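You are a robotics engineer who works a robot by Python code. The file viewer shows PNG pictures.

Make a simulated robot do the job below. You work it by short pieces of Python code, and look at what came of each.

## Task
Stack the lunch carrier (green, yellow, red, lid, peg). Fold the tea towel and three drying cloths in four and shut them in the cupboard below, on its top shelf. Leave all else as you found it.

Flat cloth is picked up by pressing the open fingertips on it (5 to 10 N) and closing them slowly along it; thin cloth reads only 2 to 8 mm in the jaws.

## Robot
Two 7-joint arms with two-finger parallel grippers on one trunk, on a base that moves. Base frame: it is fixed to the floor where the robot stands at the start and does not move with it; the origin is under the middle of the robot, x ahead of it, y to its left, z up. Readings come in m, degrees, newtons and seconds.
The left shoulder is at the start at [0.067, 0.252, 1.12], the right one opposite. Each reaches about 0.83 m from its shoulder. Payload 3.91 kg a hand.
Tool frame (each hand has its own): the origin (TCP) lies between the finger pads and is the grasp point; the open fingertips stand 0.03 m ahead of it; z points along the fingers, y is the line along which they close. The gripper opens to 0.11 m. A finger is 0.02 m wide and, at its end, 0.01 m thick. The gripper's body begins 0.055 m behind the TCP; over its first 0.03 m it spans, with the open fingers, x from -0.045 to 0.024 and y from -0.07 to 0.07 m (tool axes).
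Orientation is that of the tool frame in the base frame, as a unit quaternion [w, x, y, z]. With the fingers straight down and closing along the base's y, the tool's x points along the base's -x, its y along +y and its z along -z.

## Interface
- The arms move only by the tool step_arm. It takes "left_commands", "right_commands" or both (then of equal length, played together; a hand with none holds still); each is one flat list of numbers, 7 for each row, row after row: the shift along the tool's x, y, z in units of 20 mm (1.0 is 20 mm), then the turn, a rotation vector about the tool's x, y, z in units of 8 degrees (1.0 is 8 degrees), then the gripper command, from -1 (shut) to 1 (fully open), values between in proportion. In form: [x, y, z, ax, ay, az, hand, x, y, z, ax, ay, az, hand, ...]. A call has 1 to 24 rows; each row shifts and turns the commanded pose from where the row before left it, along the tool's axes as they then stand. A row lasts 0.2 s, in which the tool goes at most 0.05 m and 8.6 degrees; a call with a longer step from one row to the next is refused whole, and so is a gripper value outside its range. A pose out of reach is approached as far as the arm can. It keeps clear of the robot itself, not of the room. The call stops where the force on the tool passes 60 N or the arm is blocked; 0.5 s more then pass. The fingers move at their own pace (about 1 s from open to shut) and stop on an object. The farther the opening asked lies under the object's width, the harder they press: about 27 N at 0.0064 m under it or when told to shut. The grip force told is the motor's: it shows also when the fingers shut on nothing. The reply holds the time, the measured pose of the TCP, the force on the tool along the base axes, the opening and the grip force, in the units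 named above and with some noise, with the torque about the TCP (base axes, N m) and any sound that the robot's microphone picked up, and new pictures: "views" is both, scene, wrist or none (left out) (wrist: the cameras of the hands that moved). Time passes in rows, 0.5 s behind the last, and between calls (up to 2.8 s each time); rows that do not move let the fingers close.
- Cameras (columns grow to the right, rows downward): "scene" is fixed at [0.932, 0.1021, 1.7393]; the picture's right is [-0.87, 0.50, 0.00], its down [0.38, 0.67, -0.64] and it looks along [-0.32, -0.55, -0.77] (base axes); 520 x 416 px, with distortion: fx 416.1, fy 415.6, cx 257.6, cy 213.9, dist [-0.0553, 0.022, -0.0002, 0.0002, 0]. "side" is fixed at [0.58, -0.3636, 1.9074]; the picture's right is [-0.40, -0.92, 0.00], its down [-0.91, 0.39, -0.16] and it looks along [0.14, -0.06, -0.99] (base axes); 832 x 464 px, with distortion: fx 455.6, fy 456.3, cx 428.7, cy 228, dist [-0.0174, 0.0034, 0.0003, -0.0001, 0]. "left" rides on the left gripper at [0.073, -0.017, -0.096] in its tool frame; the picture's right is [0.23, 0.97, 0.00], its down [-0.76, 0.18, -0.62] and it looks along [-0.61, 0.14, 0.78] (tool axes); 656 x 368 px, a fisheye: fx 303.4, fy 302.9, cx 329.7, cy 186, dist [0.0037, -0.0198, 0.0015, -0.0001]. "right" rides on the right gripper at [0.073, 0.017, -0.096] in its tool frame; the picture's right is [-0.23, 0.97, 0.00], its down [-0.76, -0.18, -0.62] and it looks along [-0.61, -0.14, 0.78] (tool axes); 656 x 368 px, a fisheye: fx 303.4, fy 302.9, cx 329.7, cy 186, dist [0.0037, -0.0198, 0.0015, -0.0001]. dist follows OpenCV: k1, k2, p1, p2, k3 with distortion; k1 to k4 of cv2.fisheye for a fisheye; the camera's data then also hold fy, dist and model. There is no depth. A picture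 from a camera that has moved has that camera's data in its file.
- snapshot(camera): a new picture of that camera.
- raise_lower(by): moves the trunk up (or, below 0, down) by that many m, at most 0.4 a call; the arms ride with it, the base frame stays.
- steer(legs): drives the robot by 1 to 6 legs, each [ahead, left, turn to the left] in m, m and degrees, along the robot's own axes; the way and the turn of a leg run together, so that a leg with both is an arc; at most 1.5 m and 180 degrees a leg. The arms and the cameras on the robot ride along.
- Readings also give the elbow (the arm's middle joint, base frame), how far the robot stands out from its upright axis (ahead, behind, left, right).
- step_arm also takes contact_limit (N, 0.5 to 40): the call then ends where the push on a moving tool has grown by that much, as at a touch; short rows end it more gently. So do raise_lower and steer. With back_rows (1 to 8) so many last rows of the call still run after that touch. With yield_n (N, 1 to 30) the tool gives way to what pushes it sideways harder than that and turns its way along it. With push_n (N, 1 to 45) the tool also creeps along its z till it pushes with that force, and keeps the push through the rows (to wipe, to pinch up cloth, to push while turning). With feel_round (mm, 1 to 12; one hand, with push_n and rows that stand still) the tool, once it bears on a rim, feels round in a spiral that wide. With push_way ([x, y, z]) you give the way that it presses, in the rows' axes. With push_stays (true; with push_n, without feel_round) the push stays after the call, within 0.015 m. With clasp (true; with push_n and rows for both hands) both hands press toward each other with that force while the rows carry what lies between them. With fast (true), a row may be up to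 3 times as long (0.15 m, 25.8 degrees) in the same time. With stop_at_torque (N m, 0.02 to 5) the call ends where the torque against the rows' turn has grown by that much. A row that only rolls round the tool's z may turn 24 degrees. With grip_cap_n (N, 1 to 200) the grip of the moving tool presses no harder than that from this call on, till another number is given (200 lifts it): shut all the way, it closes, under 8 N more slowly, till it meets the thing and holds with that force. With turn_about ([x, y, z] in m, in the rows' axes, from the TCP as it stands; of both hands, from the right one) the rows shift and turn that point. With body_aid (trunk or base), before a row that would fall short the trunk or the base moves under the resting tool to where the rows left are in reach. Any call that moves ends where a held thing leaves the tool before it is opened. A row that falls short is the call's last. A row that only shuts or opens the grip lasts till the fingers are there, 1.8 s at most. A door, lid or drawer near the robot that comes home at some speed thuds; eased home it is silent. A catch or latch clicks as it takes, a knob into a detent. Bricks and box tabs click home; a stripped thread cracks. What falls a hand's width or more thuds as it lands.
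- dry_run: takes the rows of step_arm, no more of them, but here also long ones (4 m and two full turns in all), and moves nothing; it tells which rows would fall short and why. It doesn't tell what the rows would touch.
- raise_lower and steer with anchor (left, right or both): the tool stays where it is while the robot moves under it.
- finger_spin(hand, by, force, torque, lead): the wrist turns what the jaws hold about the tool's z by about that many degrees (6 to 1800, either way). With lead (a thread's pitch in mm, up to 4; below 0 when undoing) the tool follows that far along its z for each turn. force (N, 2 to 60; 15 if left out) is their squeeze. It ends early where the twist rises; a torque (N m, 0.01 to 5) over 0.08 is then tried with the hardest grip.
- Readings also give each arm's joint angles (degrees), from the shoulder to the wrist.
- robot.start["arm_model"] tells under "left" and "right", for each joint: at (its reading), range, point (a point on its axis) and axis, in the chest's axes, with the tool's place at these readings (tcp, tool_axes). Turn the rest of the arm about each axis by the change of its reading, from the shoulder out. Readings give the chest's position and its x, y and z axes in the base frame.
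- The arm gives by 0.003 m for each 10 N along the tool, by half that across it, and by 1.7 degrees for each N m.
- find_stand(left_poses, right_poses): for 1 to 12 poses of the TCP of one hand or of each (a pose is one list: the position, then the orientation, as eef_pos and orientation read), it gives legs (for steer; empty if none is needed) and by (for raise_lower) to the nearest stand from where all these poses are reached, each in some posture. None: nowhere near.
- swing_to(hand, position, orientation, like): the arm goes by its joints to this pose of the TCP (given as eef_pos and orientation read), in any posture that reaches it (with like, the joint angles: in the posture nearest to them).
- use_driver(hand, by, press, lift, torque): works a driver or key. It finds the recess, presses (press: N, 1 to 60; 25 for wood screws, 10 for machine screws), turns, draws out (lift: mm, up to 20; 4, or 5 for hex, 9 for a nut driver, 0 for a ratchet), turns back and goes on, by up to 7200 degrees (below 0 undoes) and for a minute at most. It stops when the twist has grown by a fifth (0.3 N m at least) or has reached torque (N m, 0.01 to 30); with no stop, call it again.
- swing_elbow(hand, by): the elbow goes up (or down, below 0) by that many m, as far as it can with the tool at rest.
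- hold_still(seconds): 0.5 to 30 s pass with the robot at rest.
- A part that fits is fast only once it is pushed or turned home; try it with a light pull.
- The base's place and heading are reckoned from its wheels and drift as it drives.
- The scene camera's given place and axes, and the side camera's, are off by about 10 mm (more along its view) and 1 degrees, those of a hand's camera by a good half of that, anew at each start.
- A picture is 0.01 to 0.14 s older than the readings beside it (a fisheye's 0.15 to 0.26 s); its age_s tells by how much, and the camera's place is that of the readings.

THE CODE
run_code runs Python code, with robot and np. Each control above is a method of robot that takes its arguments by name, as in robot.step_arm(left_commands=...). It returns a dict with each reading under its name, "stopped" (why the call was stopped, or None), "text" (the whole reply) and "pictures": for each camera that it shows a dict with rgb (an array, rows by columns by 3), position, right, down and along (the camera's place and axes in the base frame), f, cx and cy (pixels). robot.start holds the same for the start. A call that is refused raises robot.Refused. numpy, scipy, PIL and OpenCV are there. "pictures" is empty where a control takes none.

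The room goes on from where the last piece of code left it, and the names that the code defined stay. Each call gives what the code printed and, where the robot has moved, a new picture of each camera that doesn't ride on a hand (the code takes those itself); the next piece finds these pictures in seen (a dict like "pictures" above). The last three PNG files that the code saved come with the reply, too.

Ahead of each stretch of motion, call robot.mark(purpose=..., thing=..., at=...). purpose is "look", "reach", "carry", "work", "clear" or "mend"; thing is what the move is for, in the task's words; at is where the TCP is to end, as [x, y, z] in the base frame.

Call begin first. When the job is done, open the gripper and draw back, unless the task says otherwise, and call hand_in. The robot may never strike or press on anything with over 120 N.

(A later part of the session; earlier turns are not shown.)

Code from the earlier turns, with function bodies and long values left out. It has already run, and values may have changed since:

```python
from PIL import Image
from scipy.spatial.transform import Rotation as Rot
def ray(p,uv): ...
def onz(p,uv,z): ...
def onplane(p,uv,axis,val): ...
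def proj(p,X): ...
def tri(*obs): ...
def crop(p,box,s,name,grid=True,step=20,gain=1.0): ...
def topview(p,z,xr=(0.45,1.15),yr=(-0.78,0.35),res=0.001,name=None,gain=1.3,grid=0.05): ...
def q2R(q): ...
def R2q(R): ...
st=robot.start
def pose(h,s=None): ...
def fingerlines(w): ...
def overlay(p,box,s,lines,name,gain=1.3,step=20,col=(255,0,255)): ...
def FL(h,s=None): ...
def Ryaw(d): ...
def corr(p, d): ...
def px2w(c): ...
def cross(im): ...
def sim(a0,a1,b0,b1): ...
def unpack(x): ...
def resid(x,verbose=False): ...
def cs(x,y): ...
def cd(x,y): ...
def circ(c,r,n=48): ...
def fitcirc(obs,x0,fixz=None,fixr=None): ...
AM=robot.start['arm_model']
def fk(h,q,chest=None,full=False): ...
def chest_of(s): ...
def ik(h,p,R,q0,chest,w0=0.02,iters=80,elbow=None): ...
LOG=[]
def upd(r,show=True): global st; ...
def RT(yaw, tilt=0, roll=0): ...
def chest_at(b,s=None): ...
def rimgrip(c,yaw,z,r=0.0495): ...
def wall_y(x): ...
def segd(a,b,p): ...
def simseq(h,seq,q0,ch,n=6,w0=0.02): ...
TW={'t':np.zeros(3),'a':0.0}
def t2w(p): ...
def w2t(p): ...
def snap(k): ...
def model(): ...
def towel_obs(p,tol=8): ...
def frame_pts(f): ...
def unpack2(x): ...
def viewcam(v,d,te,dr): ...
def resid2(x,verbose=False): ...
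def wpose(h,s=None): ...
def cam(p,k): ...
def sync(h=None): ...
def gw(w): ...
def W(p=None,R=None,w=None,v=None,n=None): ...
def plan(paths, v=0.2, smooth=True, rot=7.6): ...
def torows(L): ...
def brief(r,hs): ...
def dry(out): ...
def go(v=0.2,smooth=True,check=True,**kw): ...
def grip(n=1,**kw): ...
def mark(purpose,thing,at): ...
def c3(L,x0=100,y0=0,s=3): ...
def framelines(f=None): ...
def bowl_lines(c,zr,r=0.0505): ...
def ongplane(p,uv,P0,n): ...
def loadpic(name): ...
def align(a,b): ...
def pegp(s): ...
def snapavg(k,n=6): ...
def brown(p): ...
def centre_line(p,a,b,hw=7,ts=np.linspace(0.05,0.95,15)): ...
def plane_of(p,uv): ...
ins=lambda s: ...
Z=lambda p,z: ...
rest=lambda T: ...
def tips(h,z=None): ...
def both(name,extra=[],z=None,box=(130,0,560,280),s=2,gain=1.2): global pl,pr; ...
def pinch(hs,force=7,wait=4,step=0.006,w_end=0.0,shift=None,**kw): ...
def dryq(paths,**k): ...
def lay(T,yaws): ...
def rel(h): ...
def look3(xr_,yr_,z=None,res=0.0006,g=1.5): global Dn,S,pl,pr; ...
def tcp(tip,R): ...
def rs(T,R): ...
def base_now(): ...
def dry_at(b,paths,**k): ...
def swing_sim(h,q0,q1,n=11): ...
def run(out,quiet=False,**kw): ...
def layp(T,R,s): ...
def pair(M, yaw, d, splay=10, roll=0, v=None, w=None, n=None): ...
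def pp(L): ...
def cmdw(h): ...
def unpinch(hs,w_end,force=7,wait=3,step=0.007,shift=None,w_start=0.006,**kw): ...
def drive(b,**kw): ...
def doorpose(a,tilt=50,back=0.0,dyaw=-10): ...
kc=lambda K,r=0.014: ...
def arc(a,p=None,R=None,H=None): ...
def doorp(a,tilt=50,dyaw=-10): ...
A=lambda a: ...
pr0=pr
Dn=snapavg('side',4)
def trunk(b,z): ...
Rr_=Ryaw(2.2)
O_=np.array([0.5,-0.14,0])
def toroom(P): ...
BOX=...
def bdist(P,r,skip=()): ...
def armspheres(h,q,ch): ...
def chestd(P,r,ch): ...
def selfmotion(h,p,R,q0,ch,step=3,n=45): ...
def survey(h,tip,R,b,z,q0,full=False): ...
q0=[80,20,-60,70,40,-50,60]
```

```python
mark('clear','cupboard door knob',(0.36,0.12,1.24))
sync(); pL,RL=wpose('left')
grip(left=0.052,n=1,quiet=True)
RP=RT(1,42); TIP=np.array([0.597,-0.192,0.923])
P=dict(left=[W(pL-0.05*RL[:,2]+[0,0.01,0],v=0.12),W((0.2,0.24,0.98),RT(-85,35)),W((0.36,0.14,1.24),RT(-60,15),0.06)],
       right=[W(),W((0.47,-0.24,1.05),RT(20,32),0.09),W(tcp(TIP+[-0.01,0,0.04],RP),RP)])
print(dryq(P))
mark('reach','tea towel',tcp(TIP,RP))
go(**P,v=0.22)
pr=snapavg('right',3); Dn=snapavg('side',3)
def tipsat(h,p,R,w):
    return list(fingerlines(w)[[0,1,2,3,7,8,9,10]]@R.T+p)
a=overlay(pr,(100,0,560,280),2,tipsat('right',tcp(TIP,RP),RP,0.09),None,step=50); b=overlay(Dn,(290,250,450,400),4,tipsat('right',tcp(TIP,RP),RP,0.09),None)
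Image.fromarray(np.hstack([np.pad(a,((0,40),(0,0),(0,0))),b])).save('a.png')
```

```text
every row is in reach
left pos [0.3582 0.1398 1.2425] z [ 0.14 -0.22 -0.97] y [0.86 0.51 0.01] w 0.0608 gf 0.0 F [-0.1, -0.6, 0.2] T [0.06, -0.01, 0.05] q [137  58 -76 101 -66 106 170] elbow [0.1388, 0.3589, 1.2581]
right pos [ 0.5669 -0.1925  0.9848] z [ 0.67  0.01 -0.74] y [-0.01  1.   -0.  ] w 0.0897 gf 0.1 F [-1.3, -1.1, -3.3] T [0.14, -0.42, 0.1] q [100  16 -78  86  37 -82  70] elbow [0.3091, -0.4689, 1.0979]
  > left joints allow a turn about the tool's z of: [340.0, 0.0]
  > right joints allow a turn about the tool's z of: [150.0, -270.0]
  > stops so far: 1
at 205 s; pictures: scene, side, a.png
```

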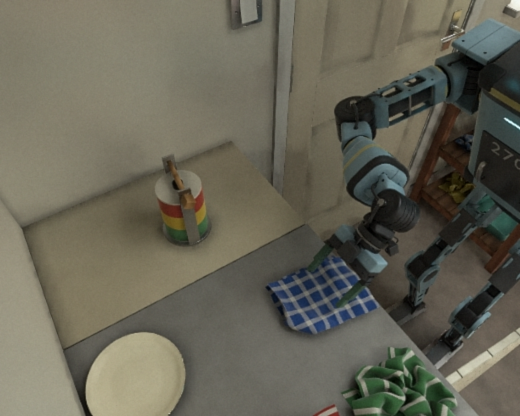

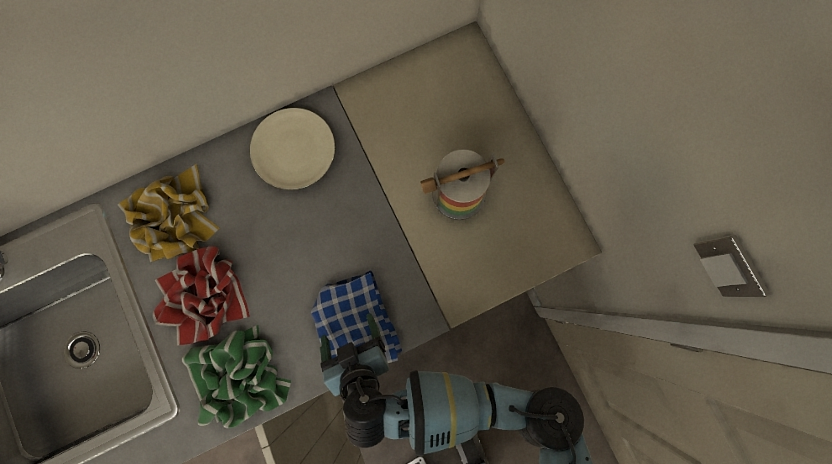

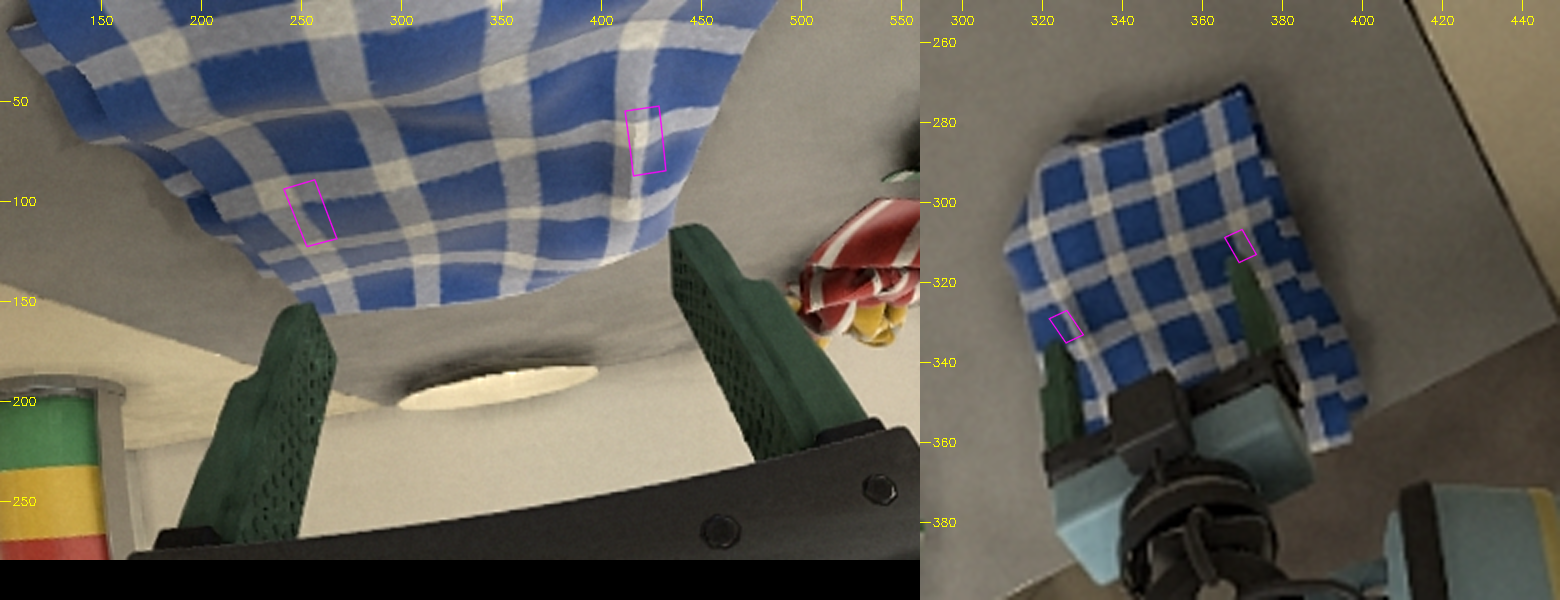

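```python
go(right=[W(tcp(TIP+[0,0,0.004],RP),RP,v=0.08)],smooth=False)
PW=[float(x) for x in RP.T@np.array([0,0,-1.])]
mark('work','tea towel',tcp(TIP,RP))
r=pinch(['right'],force=7,wait=4,step=0.007,push_way=PW)
pr=snap('right'); Dn=snap('side'); S=snap('scene')
a=crop(pr,(100,0,560,280),2,None,step=50,gain=1.2); b=crop(S,(240,220,400,360),4,None,gain=1.3)
Image.fromarray(np.hstack([a,b])).save('a.png')
```

```text
right pos [ 0.5769 -0.1927  0.9489] z [ 0.67  0.01 -0.74] y [-0.01  1.   -0.  ] w 0.0897 gf 0.0 F [-2.0, -1.1, -2.0] T [0.12, -0.42, 0.12] q [ 97  15 -79  82  34 -78  69] elbow [0.3049, -0.463, 1.0798]
  > right joints allow a turn about the tool's z of: [150.0, -270.0]
  > stops so far: 1
right pos [ 0.5769 -0.1931  0.9463] z [ 0.68  0.01 -0.74] y [-0.01  1.   -0.  ] w 0.009 gf 23.9 F [-2.4, -2.6, 7.5] T [0.07, -0.56, 0.08] q [ 96  15 -79  82  33 -77  69] elbow [0.3039, -0.463, 1.076]
  > left_mean force: [0.01, -0.9, -0.15]
  > right_mean force: [-1.57, -2.32, 6.7]
  > right joints allow a turn about the tool's z of: [150.0, -270.0]
  > stops so far: 1
at 213 s; pictures: scene, side, a.png
```

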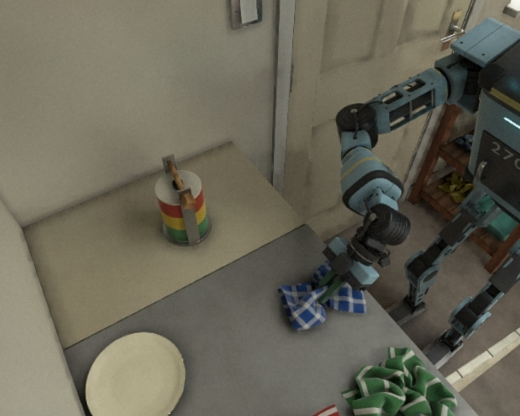

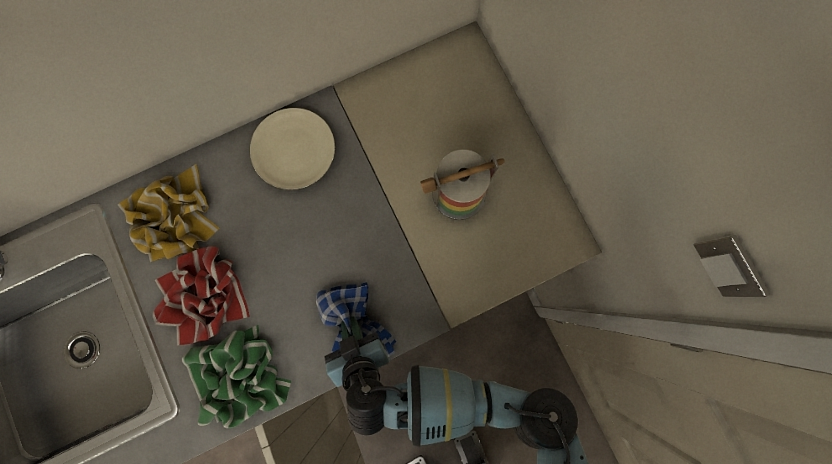

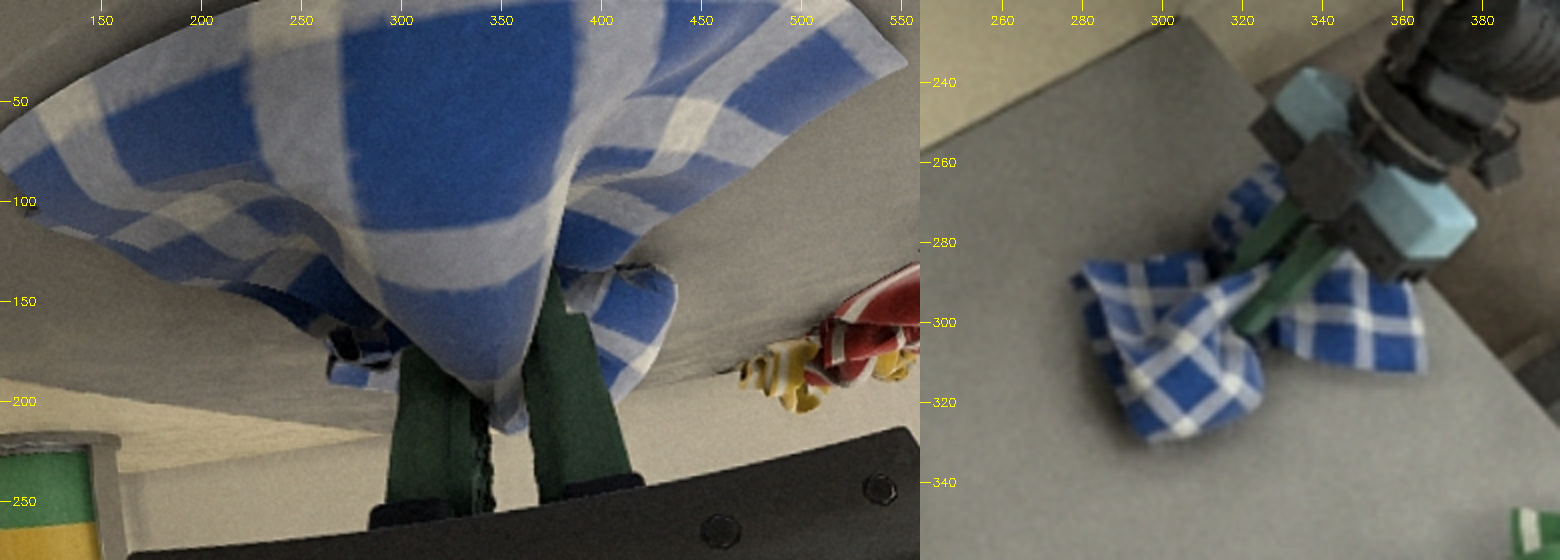

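```python
sync('right')
mark('carry','tea towel',(0.78,-0.19,0.56))
go(right=[W(tcp(TIP+[-0.005,0,0.03],RP),RP,v=0.08),W(tcp(TIP+[-0.03,0,0.085],RP),RP,v=0.12)])
pr=snap('right'); Dn=snap('side'); S=snapavg('scene',3); pl=snapavg('left',3)
a=crop(pr,(100,0,560,280),2,None,step=50,gain=1.2); b=crop(S,(260,200,400,340),4,None,gain=1.3)
Image.fromarray(np.hstack([a,b])).save('a.png')
crop(pl,(0,0,656,300),2,'b.png',step=50,gain=1.2);
```

```text
right pos [ 0.5481 -0.1924  1.0251] z [ 0.66  0.02 -0.75] y [-0.02  1.    0.  ] w 0.0081 gf 21.9 F [-1.5, -1.1, -3.0] T [0.16, -0.39, 0.12] q [102  17 -74  91  40 -88  69] elbow [0.31, -0.474, 1.111]
  > right joints allow a turn about the tool's z of: [150.0, -270.0]
  > stops so far: 1
at 215 s; pictures: scene, side, a.png, b.png
```

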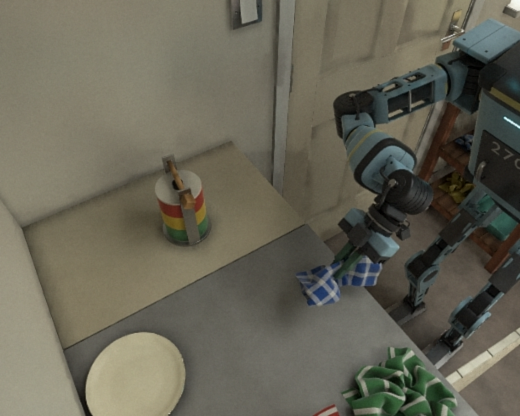

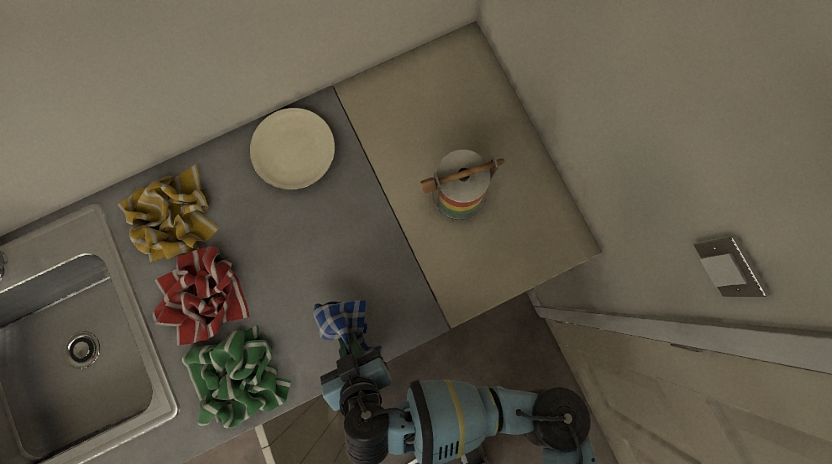

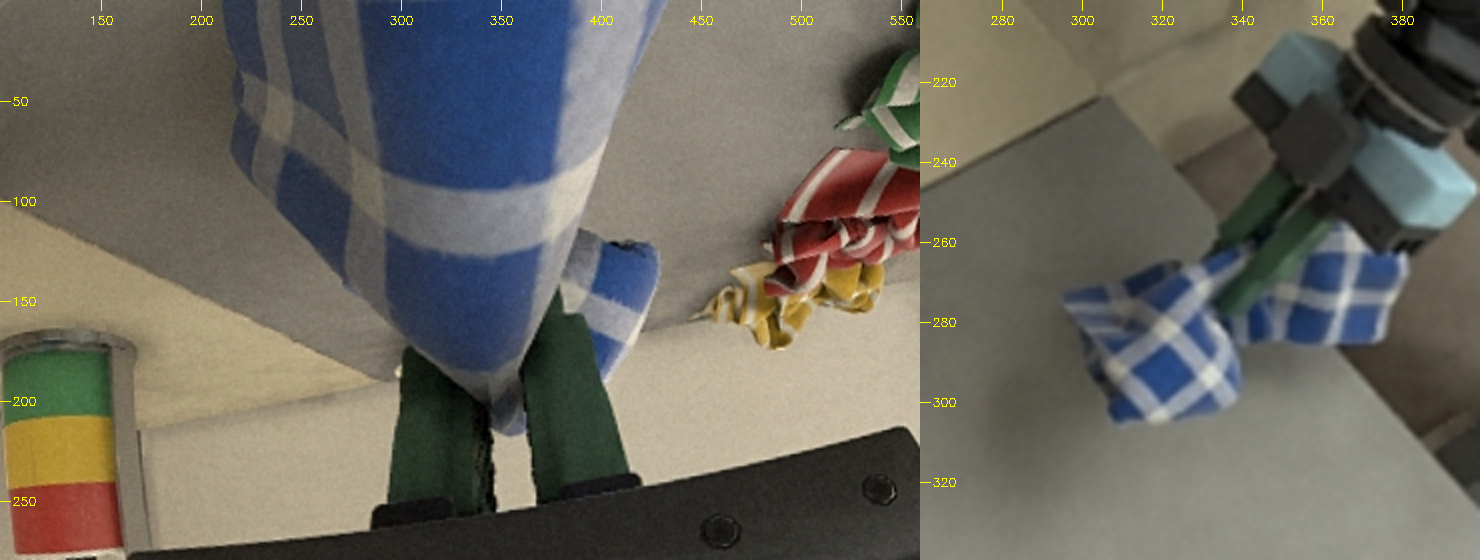

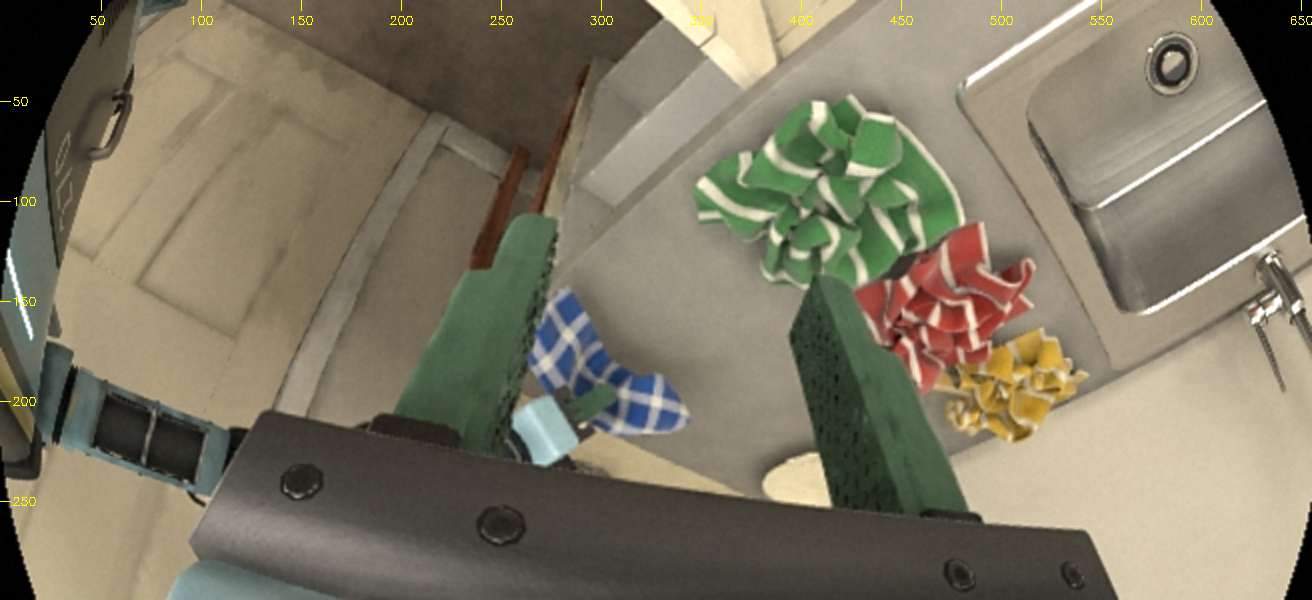

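```python
Dn=snapavg('side',3); pr=snapavg('right',3)
a=crop(pl,(245,125,365,245),6,None,step=10,gain=1.1); b=crop(S,(285,220,405,340),6,None,step=10,gain=1.3)
Image.fromarray(np.hstack([a,b])).save('a.png')
crop(Dn,(290,280,410,400),6,'b.png',step=10,gain=1.5)
p,R=wpose('right'); tip=p+0.03*R[:,2]; print('tip',tip)
for n,u1,u2 in [('rear-left corner',(283,143),(376,285)),('rear top',(265,175),(381,263)),('front-left',(344,208),(308,304))]:
    X,e=tri((pl,u1),(S,u2)); print(n,(X-tip).round(3),e)
print(tri((Dn,(367,301)),(S,(295,274)))[0]-tip)
```

```text
tip [ 0.568  -0.1919  1.0026]
rear-left corner [-0.09   0.047 -0.059] [0.0004, 0.0004]
rear top [-0.099  0.031  0.008] [0.0038, 0.0038]
front-left [ 0.081  0.03  -0.009] [0.002, 0.002]
[ 0.0501 -0.0576 -0.0444]
at 215 s; pictures: a.png, b.png
```

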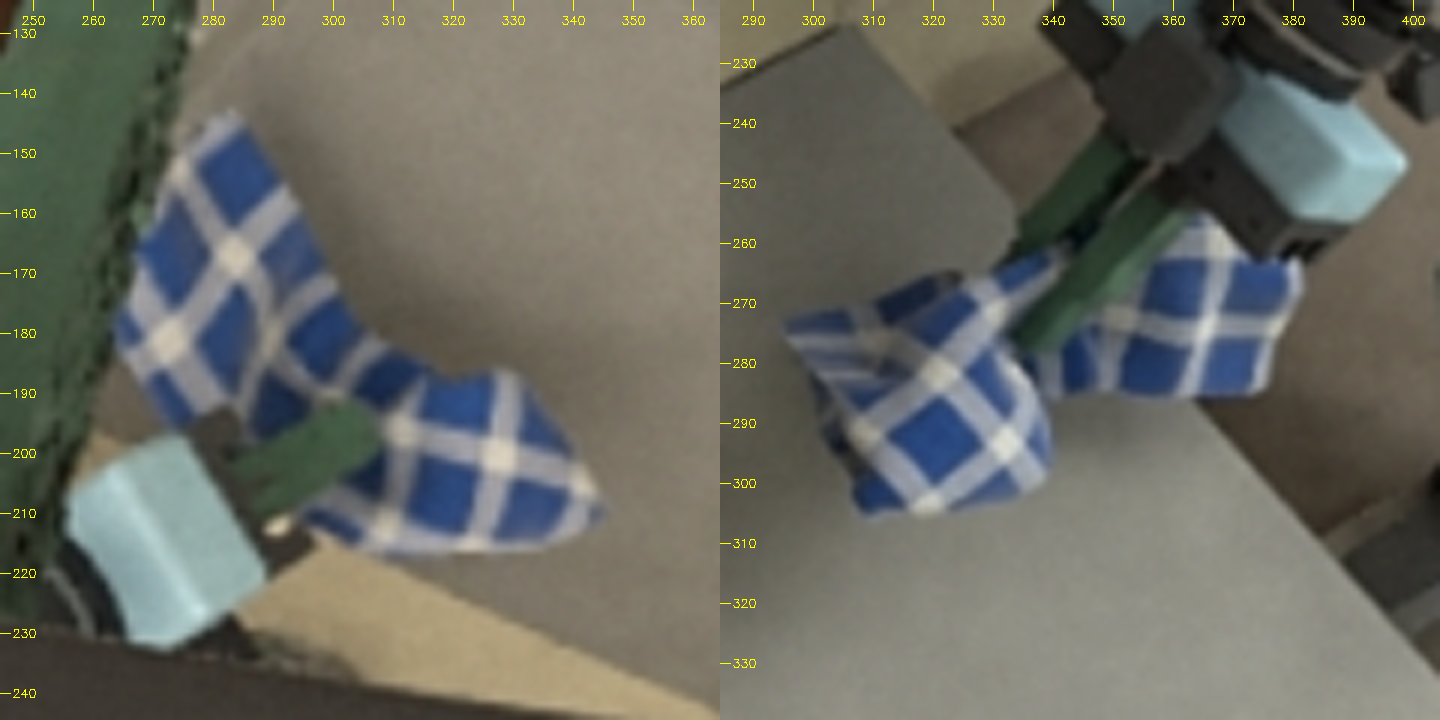

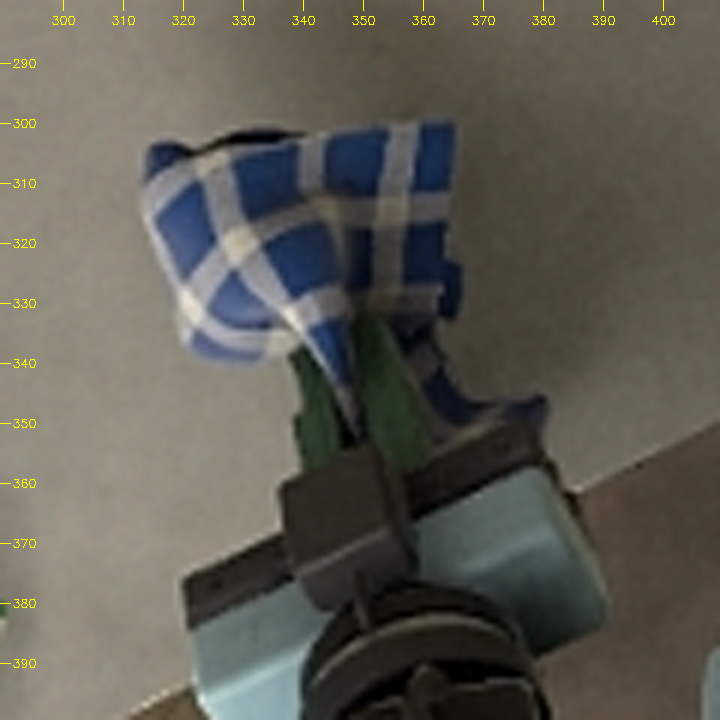

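```python
T=lambda x,y,z,R=None,**k:W(tcp((x,y,z),RP if R is None else R),RP if R is None else R,**k)
P=dict(right=[T(0.42,-0.195,1.005),T(0.365,-0.195,0.96),T(0.365,-0.195,0.81)])
print(dryq(P))
mark('carry','tea towel',(0.80,-0.19,0.56))
go(**P,v=0.18)
r=robot.raise_lower(by=-0.18); upd(r,False); sync(); brief(r,['left','right']); print(st['chest position'],st['chest axes'],st['stands out'],st['trunk travel left (down, up)'])
pr=snapavg('right',3); pl=snapavg('left',3)
Image.fromarray(np.vstack([crop(pl,(0,0,656,300),2,None,step=50,gain=1.2),crop(pr,(0,0,656,300),2,None,step=50,gain=1.2)])).save('a.png')
```

```text
every row is in reach
right pos [ 0.3434 -0.1952  0.8288] z [ 0.66  0.02 -0.75] y [-0.02  1.    0.  ] w 0.0081 gf 22.0 F [-1.4, -1.4, -2.9] T [0.18, -0.37, 0.15] q [  90   20 -106  119   19  -94  108] elbow [0.283, -0.4911, 1.0331]
  > right joints allow a turn about the tool's z of: [140.0, -320.0]
  > stops so far: 1
left pos [0.3585 0.1398 1.0635] z [ 0.14 -0.22 -0.97] y [0.87 0.5  0.01] w 0.0608 gf 0.1 F [0.3, -1.1, 0.6] T [0.16, 0.06, 0.03] q [156  62 -80 108 -62 104 172] elbow [0.1472, 0.373, 1.086]
right pos [ 0.3436 -0.1951  0.6492] z [ 0.66  0.01 -0.75] y [-0.02  1.    0.  ] w 0.0081 gf 22.6 F [-1.6, -1.1, -3.1] T [0.15, -0.4, 0.11] q [  53   15  -63  124  -16 -100   61] elbow [0.1329, -0.47, 0.6809]
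  > stops so far: 1
[-0.0047, -0.1648, 1.0029] [[0.8062, 0.0314, -0.5909], [-0.0388, 0.9992, 0.0001], [0.5904, 0.0229, 0.8068]] [0.5, 0.32, 0.6, 0.38] [-0.25, 0.265]
at 221 s; pictures: scene, side, a.png
```

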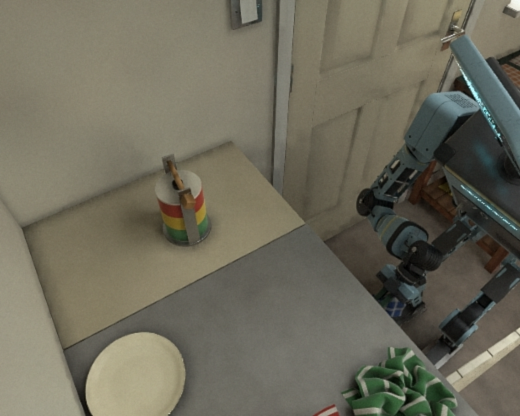

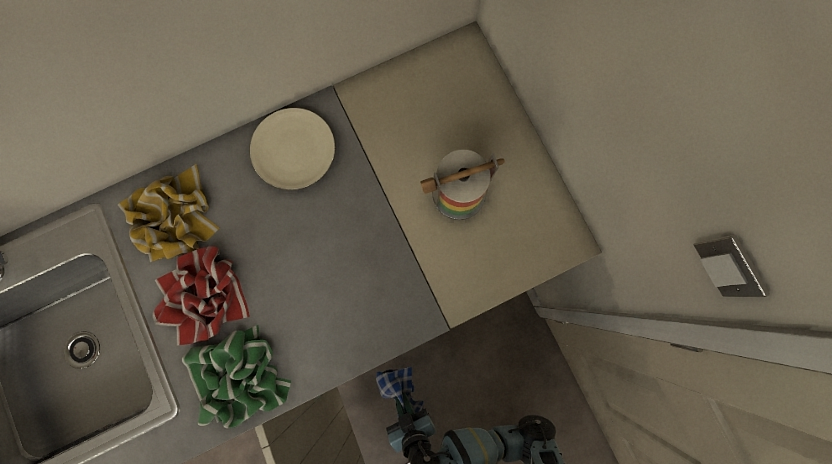

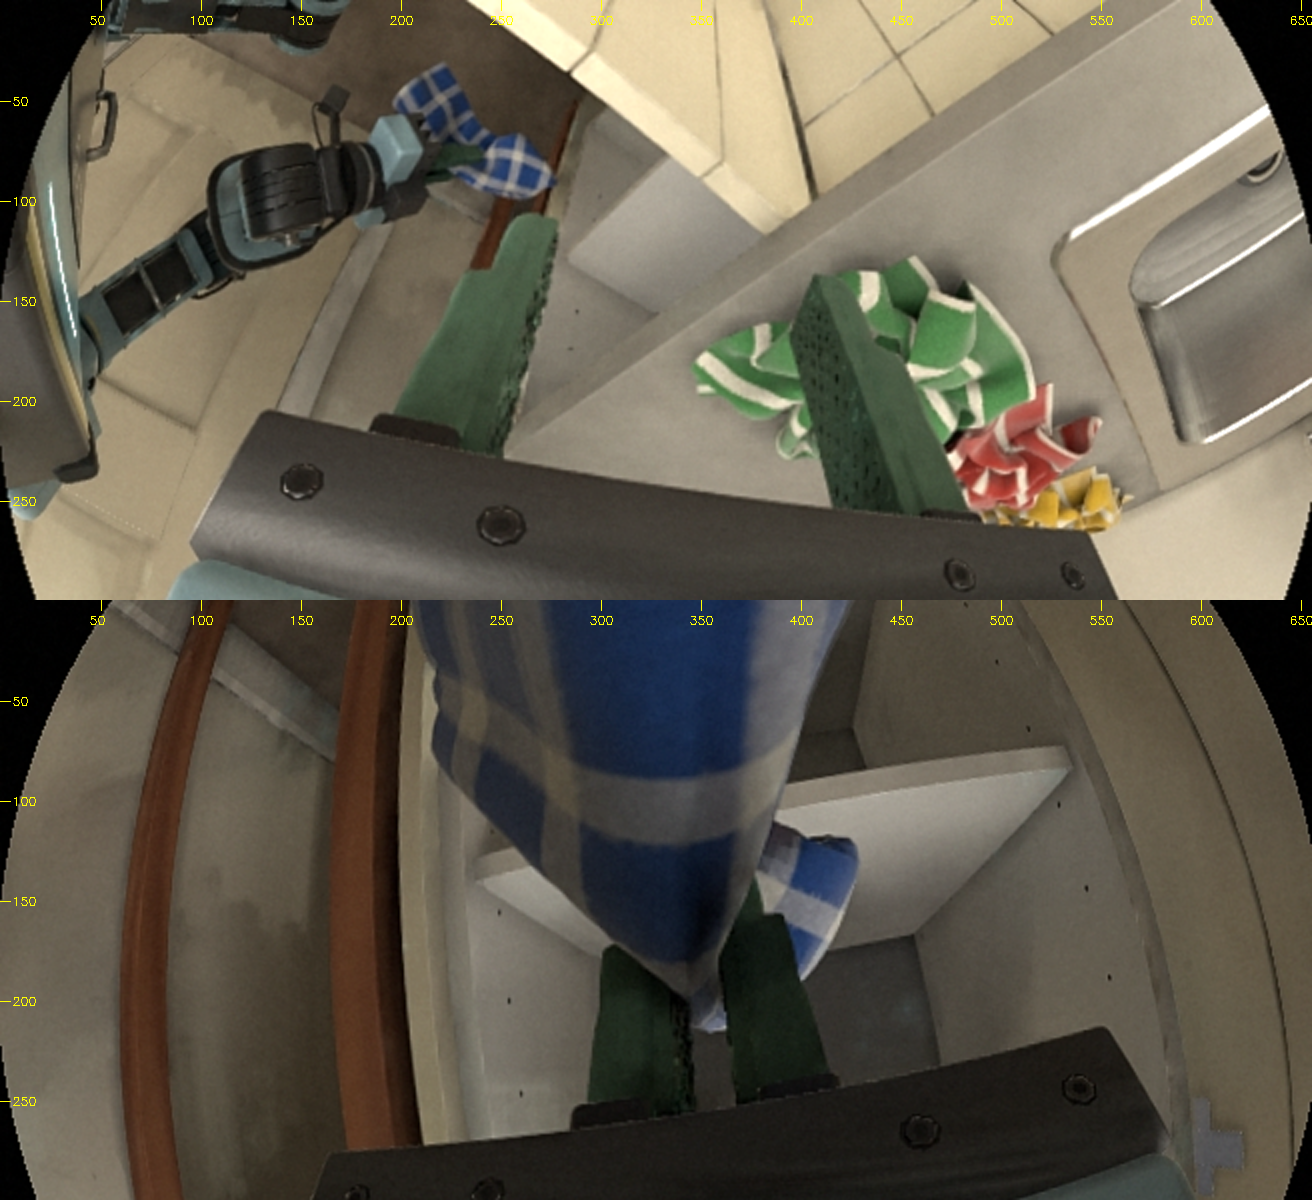

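```python
a=crop(pr,(490,55,560,110),8,None,step=10,gain=1.4); b=crop(pr,(215,110,285,165),8,None,step=10,gain=1.4); c=crop(pl,(260,105,330,160),8,None,step=10,gain=1.1)
Image.fromarray(np.hstack([a,b,c])).save('a.png')
FLc,e1=tri((pr0,(389.5,89.5)),(pr,(535,83))); FRc,e2=tri((pl,(283.5,129)),(pr,(240,140))); print(FLc,e1,FRc,e2)
print('back-left',onz(pr,(457,166),FLc[2]), 'bl',onz(pr,(410,175),FLc[2]))
b=(0.10,-0.15,4)
for tip,R in [((0.84,-0.185,0.535),RT(2,42)),((0.84,-0.185,0.60),RT(2,42))]:
    print(survey('right',tip,R,b,1.003,q0,True))
# natural posture when reaching in from here
ch=chest_of(st)
simseq('right',[(str(x),tcp((x,-0.2,0.61),RP),RP) for x in (0.45,0.55,0.62,0.66)],st['right_joint angles'],ch,w0=0.0)
```

```text
[0.5555 0.0664 0.5235] [0.0018, 0.0018] [ 0.5615 -0.3334  0.5225] [0.0048, 0.0048]
back-left [1.073  0.0786 0.5235] bl [ 1.0721 -0.0652  0.5235]
   -0.068 counter4 chest 0.028 [ 0.52 -0.34  0.91] [ 117   -3 -145   49   55  -30  103]
   -0.068 counter4 chest 0.035 [ 0.52 -0.35  0.9 ] [ 114    0 -136   49   50  -33   98]
   -0.068 counter4 chest 0.040 [ 0.52 -0.36  0.88] [ 111    2 -128   49   45  -36   94]
   -0.067 counter4 chest 0.045 [ 0.51 -0.37  0.87] [ 108    4 -119   49   41  -39   89]
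   -0.053 counter4 chest 0.049 [ 0.51 -0.38  0.86] [ 105    6 -110   49   36  -42   84]
   -0.050 rwall5 chest 0.052 [ 0.5  -0.38  0.84] [ 101    7 -101   49   31  -44   79]
   -0.050 rwall5 chest 0.053 [ 0.49 -0.39  0.83] [ 98   7 -92  49  26 -46  74]
   -0.048 rwall5 chest 0.054 [ 0.48 -0.39  0.81] [ 94   7 -83  49  22 -47  69]
   -0.041 rwall5 chest 0.053 [ 0.47 -0.38  0.8 ] [ 90   6 -74  49  17 -49  64]
   -0.033 rwall5 chest 0.051 [ 0.47 -0.38  0.79] [ 87   5 -66  49  12 -50  59]
   -0.025 rwall5 chest 0.048 [ 0.46 -0.37  0.77] [ 84   3 -57  49   7 -50  54]
   -0.015 rwall5 chest 0.044 [ 0.44 -0.36  0.76] [ 81   1 -48  49   1 -50  49]
   -0.005 rwall6 chest 0.039 [ 0.44 -0.35  0.76] [ 78  -2 -39  49  -4 -50  43]
   0.003 rwall6 chest 0.034 [ 0.43 -0.34  0.75] [ 76  -5 -31  49  -9 -50  38]
   0.012 rwall6 chest 0.028 [ 0.42 -0.32  0.75] [ 74  -8 -22  49 -14 -49  33]
   0.022 rwall6 chest 0.022 [ 0.41 -0.31  0.75] [ 73 -12 -14  49 -19 -48  27]
   0.027 rwall6 chest 0.017 [ 0.4  -0.29  0.75] [ 72 -16  -5  49 -24 -46  22]
   0.022 rwall6 chest 0.012 [ 0.4  -0.27  0.75] [ 72 -19   4  49 -29 -45  17]
best 0.027 rwall6 elbow [ 0.41 -0.3   0.75] q [ 72 -14  -9  49 -22 -47  25]; n_ok 7/36
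   -0.058 counter6 chest 0.025 [ 0.53 -0.35  0.97] [ 128   -1 -145   62   57  -33  105]
   -0.058 counter6 chest 0.033 [ 0.53 -0.37  0.96] [ 125    3 -137   62   53  -37  100]
   -0.056 counter6 chest 0.042 [ 0.53 -0.38  0.94] [ 121    6 -129   62   49  -41   95]
   -0.052 counter4 chest 0.049 [ 0.53 -0.4   0.92] [ 118    9 -120   62   45  -45   90]
   -0.068 counter4 chest 0.055 [ 0.52 -0.41  0.9 ] [ 114   11 -112   62   41  -48   85]
   -0.068 counter4 chest 0.059 [ 0.52 -0.41  0.89] [ 109   12 -103   62   36  -51   81]
   -0.062 counter4 chest 0.062 [ 0.51 -0.42  0.87] [105  13 -95  62  32 -54  76]
   -0.050 rwall5 chest 0.064 [ 0.5  -0.42  0.85] [101  13 -86  62  27 -56  71]
   -0.050 rwall5 chest 0.064 [ 0.49 -0.42  0.83] [ 96  12 -78  62  23 -58  66]
   -0.045 rwall5 chest 0.062 [ 0.48 -0.41  0.81] [ 92  11 -69  62  18 -60  60]
   -0.038 rwall6 chest 0.059 [ 0.47 -0.4   0.79] [ 88   9 -61  62  13 -61  55]
   -0.031 rwall6 chest 0.055 [ 0.46 -0.39  0.78] [ 84   6 -52  62   8 -62  50]
   -0.022 rwall6 chest 0.050 [ 0.45 -0.38  0.77] [ 81   3 -44  62   3 -62  44]
   -0.012 rwall6 chest 0.043 [ 0.44 -0.36  0.76] [ 78   0 -36  62  -2 -62  39]
   -0.001 rwall6 chest 0.036 [ 0.42 -0.34  0.75] [ 75  -4 -28  62  -7 -62  33]
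   0.011 rwall6 chest 0.028 [ 0.41 -0.32  0.74] [ 73  -8 -20  62 -12 -61  27]
   0.024 rwall6 chest 0.020 [ 0.41 -0.3   0.74] [ 72 -13 -12  62 -18 -60  22]
   0.023 rwall6 chest 0.013 [ 0.4  -0.28  0.75] [ 71 -17  -4  62 -23 -58  16]
   0.017 counter8 chest 0.007 [ 0.39 -0.26  0.75] [ 71 -22   4  62 -28 -56  11]
best 0.027 rwall6 elbow [ 0.4  -0.29  0.74] q [ 72 -15  -8  62 -20 -59  19]; n_ok 6/37
0.45     [ 59  14 -57 110  -8 -89  59] err 0.000 0.0 elbow [ 0.168 -0.469  0.696] wall 0.300 fore-up 0.623
0.55     [ 69  10 -52  92  -1 -79  54] err 0.000 0.0 elbow [ 0.219 -0.445  0.723] wall 0.322 fore-up 0.554
0.62     [ 77   6 -50  75   3 -70  50] err 0.000 0.0 elbow [ 0.254 -0.42   0.752] wall 0.346 fore-up 0.511
0.66     [ 82   3 -49  62   5 -64  48] err 0.000 0.0 elbow [ 0.275 -0.399  0.774] wall 0.366 fore-up 0.489
at 221 s; pictures: a.png
```

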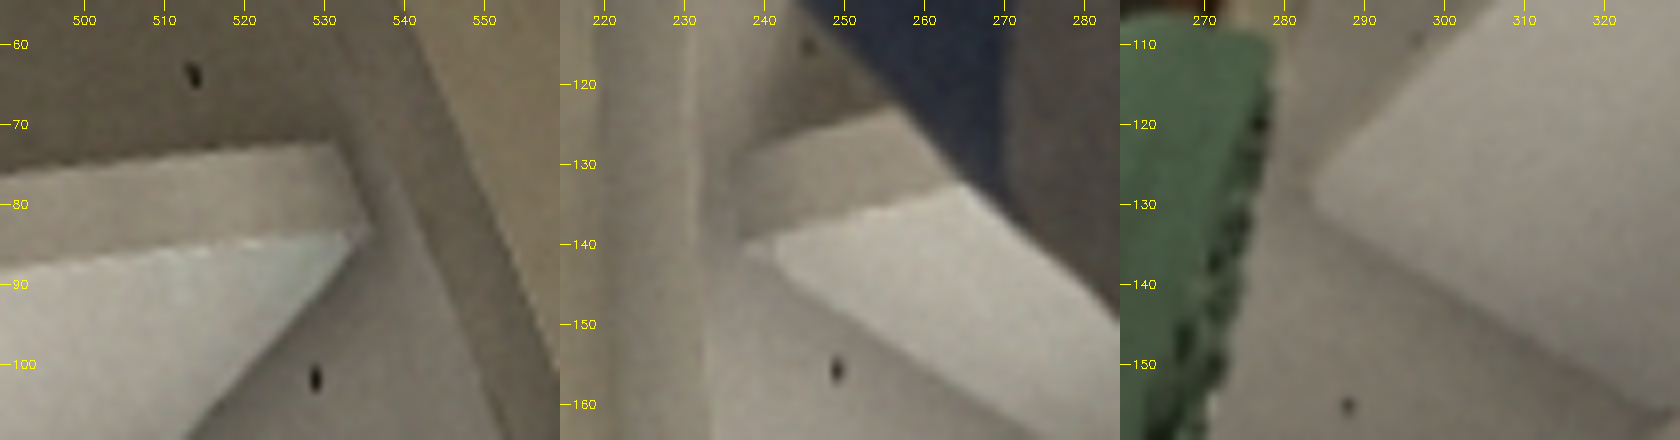

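```python
BOX['lwall']=((0.02,0.204,0),(0.6,1.0,0.872)); BOX['rwall']=((0.02,-0.245,0),(0.6,-0.2,0.872)); BOX['shelf']=((0.06,-0.2,0.5),(0.6,0.2,0.513))
def rng_ok(h,tip,R,b,z,thr=0.018):
    ch=trunk(b,z); Q=selfmotion(h,tcp(tip,R),R,q0,ch,step=2,n=60)
    if not Q: return 'unreach'
    res=[]
    for q in Q:
        P,r=armspheres(h,q,ch); d,k=bdist(P[1:],r[1:]); res.append((min(d,chestd(P,r,ch)+0.012),k,q,P[4]))
    ok=[x for x in res if x[0]>thr]; bst=max(res,key=lambda x:x[0])
    return 'best %.3f %s'%bst[:2]+(' j3 %d..%d j2 %d..%d j4 %d elbow %s..%s'%(ok[0][2][2],ok[-1][2][2],ok[0][2][1],ok[-1][2][1],ok[0][2][3],ok[0][3].round(2),ok[-1][3].round(2)) if ok else '')
for b in [(0.10,-0.14,6),(0.12,-0.14,6),(0.14,-0.14,6),(0.11,-0.16,12),(0.13,-0.16,12)]:
    for z in (1.003,0.975):
        print(b,z,'|',rng_ok('right',(0.835,-0.015,0.535),RT(8,42),b,z),'|',rng_ok('right',(0.835,-0.015,0.595),RT(8,42),b,z))
print()
for b in [(0.03,-0.13,2),(0.05,-0.13,2),(0.07,-0.13,2)]:
    print(b,'|',rng_ok('right',(0.795,-0.175,0.535),RT(0,42),b,1.003),'|',rng_ok('right',(0.795,-0.175,0.58),RT(0,42),b,1.003))
```

```text
(0.1, -0.14, 6) 1.003 | unreach | best -0.007 counter3
(0.1, -0.14, 6) 0.975 | best -0.015 counter3 | best 0.021 lwall12 j3 -42..-22 j2 -16..-22 j4 39 elbow [ 0.46 -0.24  0.79]..[ 0.44 -0.22  0.78]
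(0.12, -0.14, 6) 1.003 | unreach | best 0.020 lwall12 j3 -27..-22 j2 -20..-22 j4 41 elbow [ 0.45 -0.23  0.79]..[ 0.44 -0.22  0.79]
(0.12, -0.14, 6) 0.975 | best 0.021 lwall12 j3 -62..-24 j2 -14..-22 j4 33 elbow [ 0.48 -0.25  0.78]..[ 0.45 -0.22  0.77] | best 0.021 lwall12 j3 -49..-22 j2 -11..-22 j4 48 elbow [ 0.48 -0.26  0.77]..[ 0.44 -0.22  0.76]
(0.14, -0.14, 6) 1.003 | best 0.021 counter3 j3 -38..-26 j2 -19..-22 j4 32 elbow [ 0.47 -0.23  0.79]..[ 0.46 -0.22  0.78] | best 0.021 lwall12 j3 -49..-24 j2 -12..-21 j4 49 elbow [ 0.48 -0.26  0.78]..[ 0.45 -0.23  0.77]
(0.14, -0.14, 6) 0.975 | best 0.021 lwall12 j3 -55..-24 j2 -12..-21 j4 43 elbow [ 0.49 -0.26  0.76]..[ 0.45 -0.23  0.74] | best 0.021 lwall12 j3 -43..-25 j2 -12..-21 j4 56 elbow [ 0.48 -0.26  0.75]..[ 0.45 -0.23  0.74]
(0.11, -0.16, 12) 1.003 | best 0.002 counter3 | best 0.021 lwall12 j3 -36..-8 j2 -12..-22 j4 45 elbow [ 0.47 -0.25  0.79]..[ 0.44 -0.21  0.78]
(0.11, -0.16, 12) 0.975 | best 0.021 lwall12 j3 -57..-7 j2 -8..-22 j4 38 elbow [ 0.49 -0.26  0.77]..[ 0.44 -0.21  0.76] | best 0.021 lwall12 j3 -42..-12 j2 -8..-21 j4 52 elbow [ 0.48 -0.27  0.76]..[ 0.44 -0.22  0.75]
(0.13, -0.16, 12) 1.003 | best 0.021 lwall12 j3 -42..-10 j2 -12..-22 j4 37 elbow [ 0.48 -0.25  0.78]..[ 0.45 -0.22  0.77] | best 0.021 lwall12 j3 -38..-14 j2 -10..-21 j4 53 elbow [ 0.48 -0.26  0.77]..[ 0.44 -0.22  0.76]
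(0.13, -0.16, 12) 0.975 | best 0.021 lwall12 j3 -42..-11 j2 -10..-22 j4 47 elbow [ 0.48 -0.26  0.74]..[ 0.44 -0.22  0.73] | best 0.021 lwall12 j3 -35..-15 j2 -10..-21 j4 59 elbow [ 0.48 -0.26  0.74]..[ 0.44 -0.22  0.73]

(0.03, -0.13, 2) | best 0.039 rwall5 j3 -91..21 j2 -2..-22 j4 29 elbow [ 0.41 -0.32  0.83]..[ 0.37 -0.25  0.8 ] | best 0.039 rwall6 j3 -46..8 j2 -2..-22 j4 44 elbow [ 0.39 -0.33  0.79]..[ 0.35 -0.25  0.78]
(0.05, -0.13, 2) | best 0.038 rwall6 j3 -48..10 j2 -2..-22 j4 42 elbow [ 0.39 -0.33  0.78]..[ 0.36 -0.25  0.77] | best 0.037 rwall6 j3 -37..4 j2 -3..-22 j4 53 elbow [ 0.38 -0.33  0.76]..[ 0.35 -0.25  0.76]
(0.07, -0.13, 2) | best 0.036 rwall6 j3 -38..3 j2 -2..-21 j4 51 elbow [ 0.39 -0.34  0.75]..[ 0.35 -0.25  0.75] | best 0.035 rwall6 j3 -33..-2 j2 -3..-20 j4 61 elbow [ 0.38 -0.34  0.74]..[ 0.35 -0.25  0.74]
at 221 s; pictures: none, as the robot has not moved
```

```python
S=snapavg('scene',4); pl=snapavg('left',3)
cp,cR=chest_of(st); cp=t2w(cp)
def cb(x0,x1,y,za,zb):
    c=lambda x,y,z:cp+cR@[x,y,z]
    L=[[c(x1,-y,z),c(x1,y,z)] for z in(za,zb)]+[[c(x1,s*y,za),c(x1,s*y,zb)] for s in(1,-1)]+[[c(x0,s*y,z),c(x1,s*y,z)] for s in(1,-1) for z in (za,zb)]
    return L
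doorl=[[(0.5,0.071,0.868),(0.068,0.087,0.868)],[(0.5,0.089,0.868),(0.068,0.105,0.868)]]
a=overlay(S,(340,20,520,400),2,cb(-0.12,0.11,0.18,-0.34,0.08)+doorl,None,gain=1.6); b=overlay(pl,(0,0,420,368),2,cb(-0.12,0.11,0.18,-0.34,0.08)+doorl,None,gain=1.2)
Image.fromarray(np.hstack([a,np.pad(b,((0,24),(0,0),(0,0)))])).save('a.png')
for b in [(0.07,-0.135,2),(0.085,-0.135,2),(0.10,-0.135,2),(0.085,-0.13,-2)]:
    for y in (-0.175,-0.165):
        print(b,y,'|',rng_ok('right',(0.83,y,0.535),RT(0,42),b,1.003),'|',rng_ok('right',(0.83,y,0.595),RT(0,42),b,1.003))
```

```text
(0.07, -0.135, 2) -0.175 | best 0.035 rwall5 j3 -52..17 j2 -5..-22 j4 31 elbow [ 0.43 -0.32  0.8 ]..[ 0.4  -0.25  0.79] | best 0.034 rwall5 j3 -29..4 j2 -7..-21 j4 49 elbow [ 0.41 -0.32  0.78]..[ 0.39 -0.25  0.78]
(0.07, -0.135, 2) -0.165 | best 0.035 counter3 j3 -55..16 j2 -7..-22 j4 28 elbow [ 0.43 -0.31  0.81]..[ 0.41 -0.25  0.8 ] | best 0.036 counter7 j3 -38..3 j2 -5..-22 j4 47 elbow [ 0.42 -0.32  0.79]..[ 0.39 -0.25  0.78]
(0.085, -0.135, 2) -0.175 | best 0.034 rwall5 j3 -36..10 j2 -6..-22 j4 41 elbow [ 0.42 -0.32  0.77]..[ 0.39 -0.25  0.77] | best 0.033 rwall5 j3 -26..3 j2 -7..-22 j4 55 elbow [ 0.41 -0.32  0.76]..[ 0.38 -0.25  0.76]
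(0.085, -0.135, 2) -0.165 | best 0.036 rwall5 j3 -45..7 j2 -5..-22 j4 39 elbow [ 0.43 -0.32  0.78]..[ 0.4  -0.25  0.78] | best 0.035 rwall5 j3 -35..0 j2 -5..-22 j4 54 elbow [ 0.42 -0.33  0.77]..[ 0.39 -0.25  0.77]
(0.1, -0.135, 2) -0.175 | best 0.033 rwall5 j3 -29..4 j2 -7..-21 j4 48 elbow [ 0.41 -0.32  0.75]..[ 0.39 -0.25  0.75] | best 0.033 rwall5 j3 -26..-2 j2 -7..-20 j4 61 elbow [ 0.41 -0.32  0.75]..[ 0.39 -0.26  0.75]
(0.1, -0.135, 2) -0.165 | best 0.034 rwall5 j3 -39..4 j2 -5..-22 j4 46 elbow [ 0.43 -0.32  0.76]..[ 0.39 -0.25  0.76] | best 0.034 rwall5 j3 -31..-2 j2 -6..-21 j4 59 elbow [ 0.42 -0.32  0.75]..[ 0.39 -0.25  0.75]
(0.085, -0.13, -2) -0.175 | best 0.032 rwall5 j3 -60..2 j2 -8..-22 j4 29 elbow [ 0.43 -0.32  0.81]..[ 0.4  -0.27  0.8 ] | best 0.031 rwall5 j3 -35..-4 j2 -9..-22 j4 48 elbow [ 0.41 -0.32  0.78]..[ 0.39 -0.26  0.78]
(0.085, -0.13, -2) -0.165 | best 0.028 counter3 j3 -52..2 j2 -12..-22 j4 25 elbow [ 0.43 -0.3   0.81]..[ 0.41 -0.26  0.81] | best 0.033 rwall5 j3 -43..-7 j2 -8..-21 j4 46 elbow [ 0.42 -0.33  0.79]..[ 0.39 -0.27  0.78]
at 221 s; pictures: a.png
```

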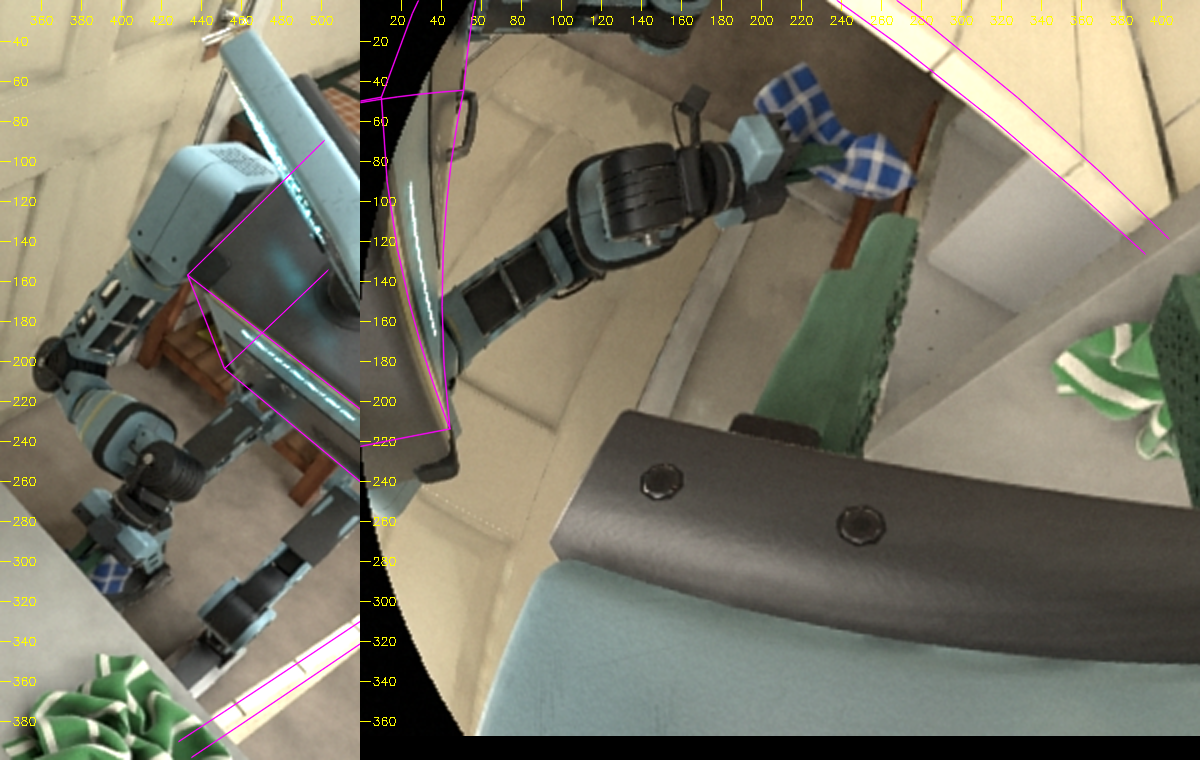

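```python
RP=RT(1.5,42)
P=dict(right=[T(0.50,-0.2,0.615),T(0.672,-0.207,0.603)])
print(dryq(P))
mark('carry','tea towel',tcp((0.83,-0.172,0.535),RP))
go(**P,v=0.16)
def clear_now(b=None,h='right'):
    ch=chest_of(st) if b is None else chest_at([*w2t([b[0],b[1],0])[:2],b[2]-TW['a']])
    P_,r_=armspheres(h,st[h+'_joint angles'],ch); P_=np.array([t2w(x) for x in P_]); return bdist(P_,r_),P_[4].round(3)
print(clear_now(),clear_now((0.08,-0.137,2)))
pr=snapavg('right',2); pl=snapavg('left',2)
Image.fromarray(np.vstack([crop(pl,(0,0,656,300),2,None,step=50,gain=1.2),crop(pr,(0,0,656,300),2,None,step=50,gain=1.2)])).save('a.png')
```

```text
every row is in reach
right pos [ 0.652  -0.2069  0.6238] z [ 0.67  0.03 -0.74] y [-0.03  1.    0.01] w 0.0081 gf 22.0 F [-1.6, -1.2, -2.9] T [0.17, -0.38, 0.12] q [ 84   2 -48  58   6 -60  46] elbow [0.2792, -0.3931, 0.7811]
  > right joints allow a turn about the tool's z of: [140.0, -270.0]
  > stops so far: 1
((np.float64(0.0349586349489867), 'rwall8'), array([ 0.278, -0.395,  0.781])) ((np.float64(-0.0054518556464364445), 'rwall6'), array([ 0.437, -0.36 ,  0.781]))
at 225 s; pictures: scene, side, a.png
```

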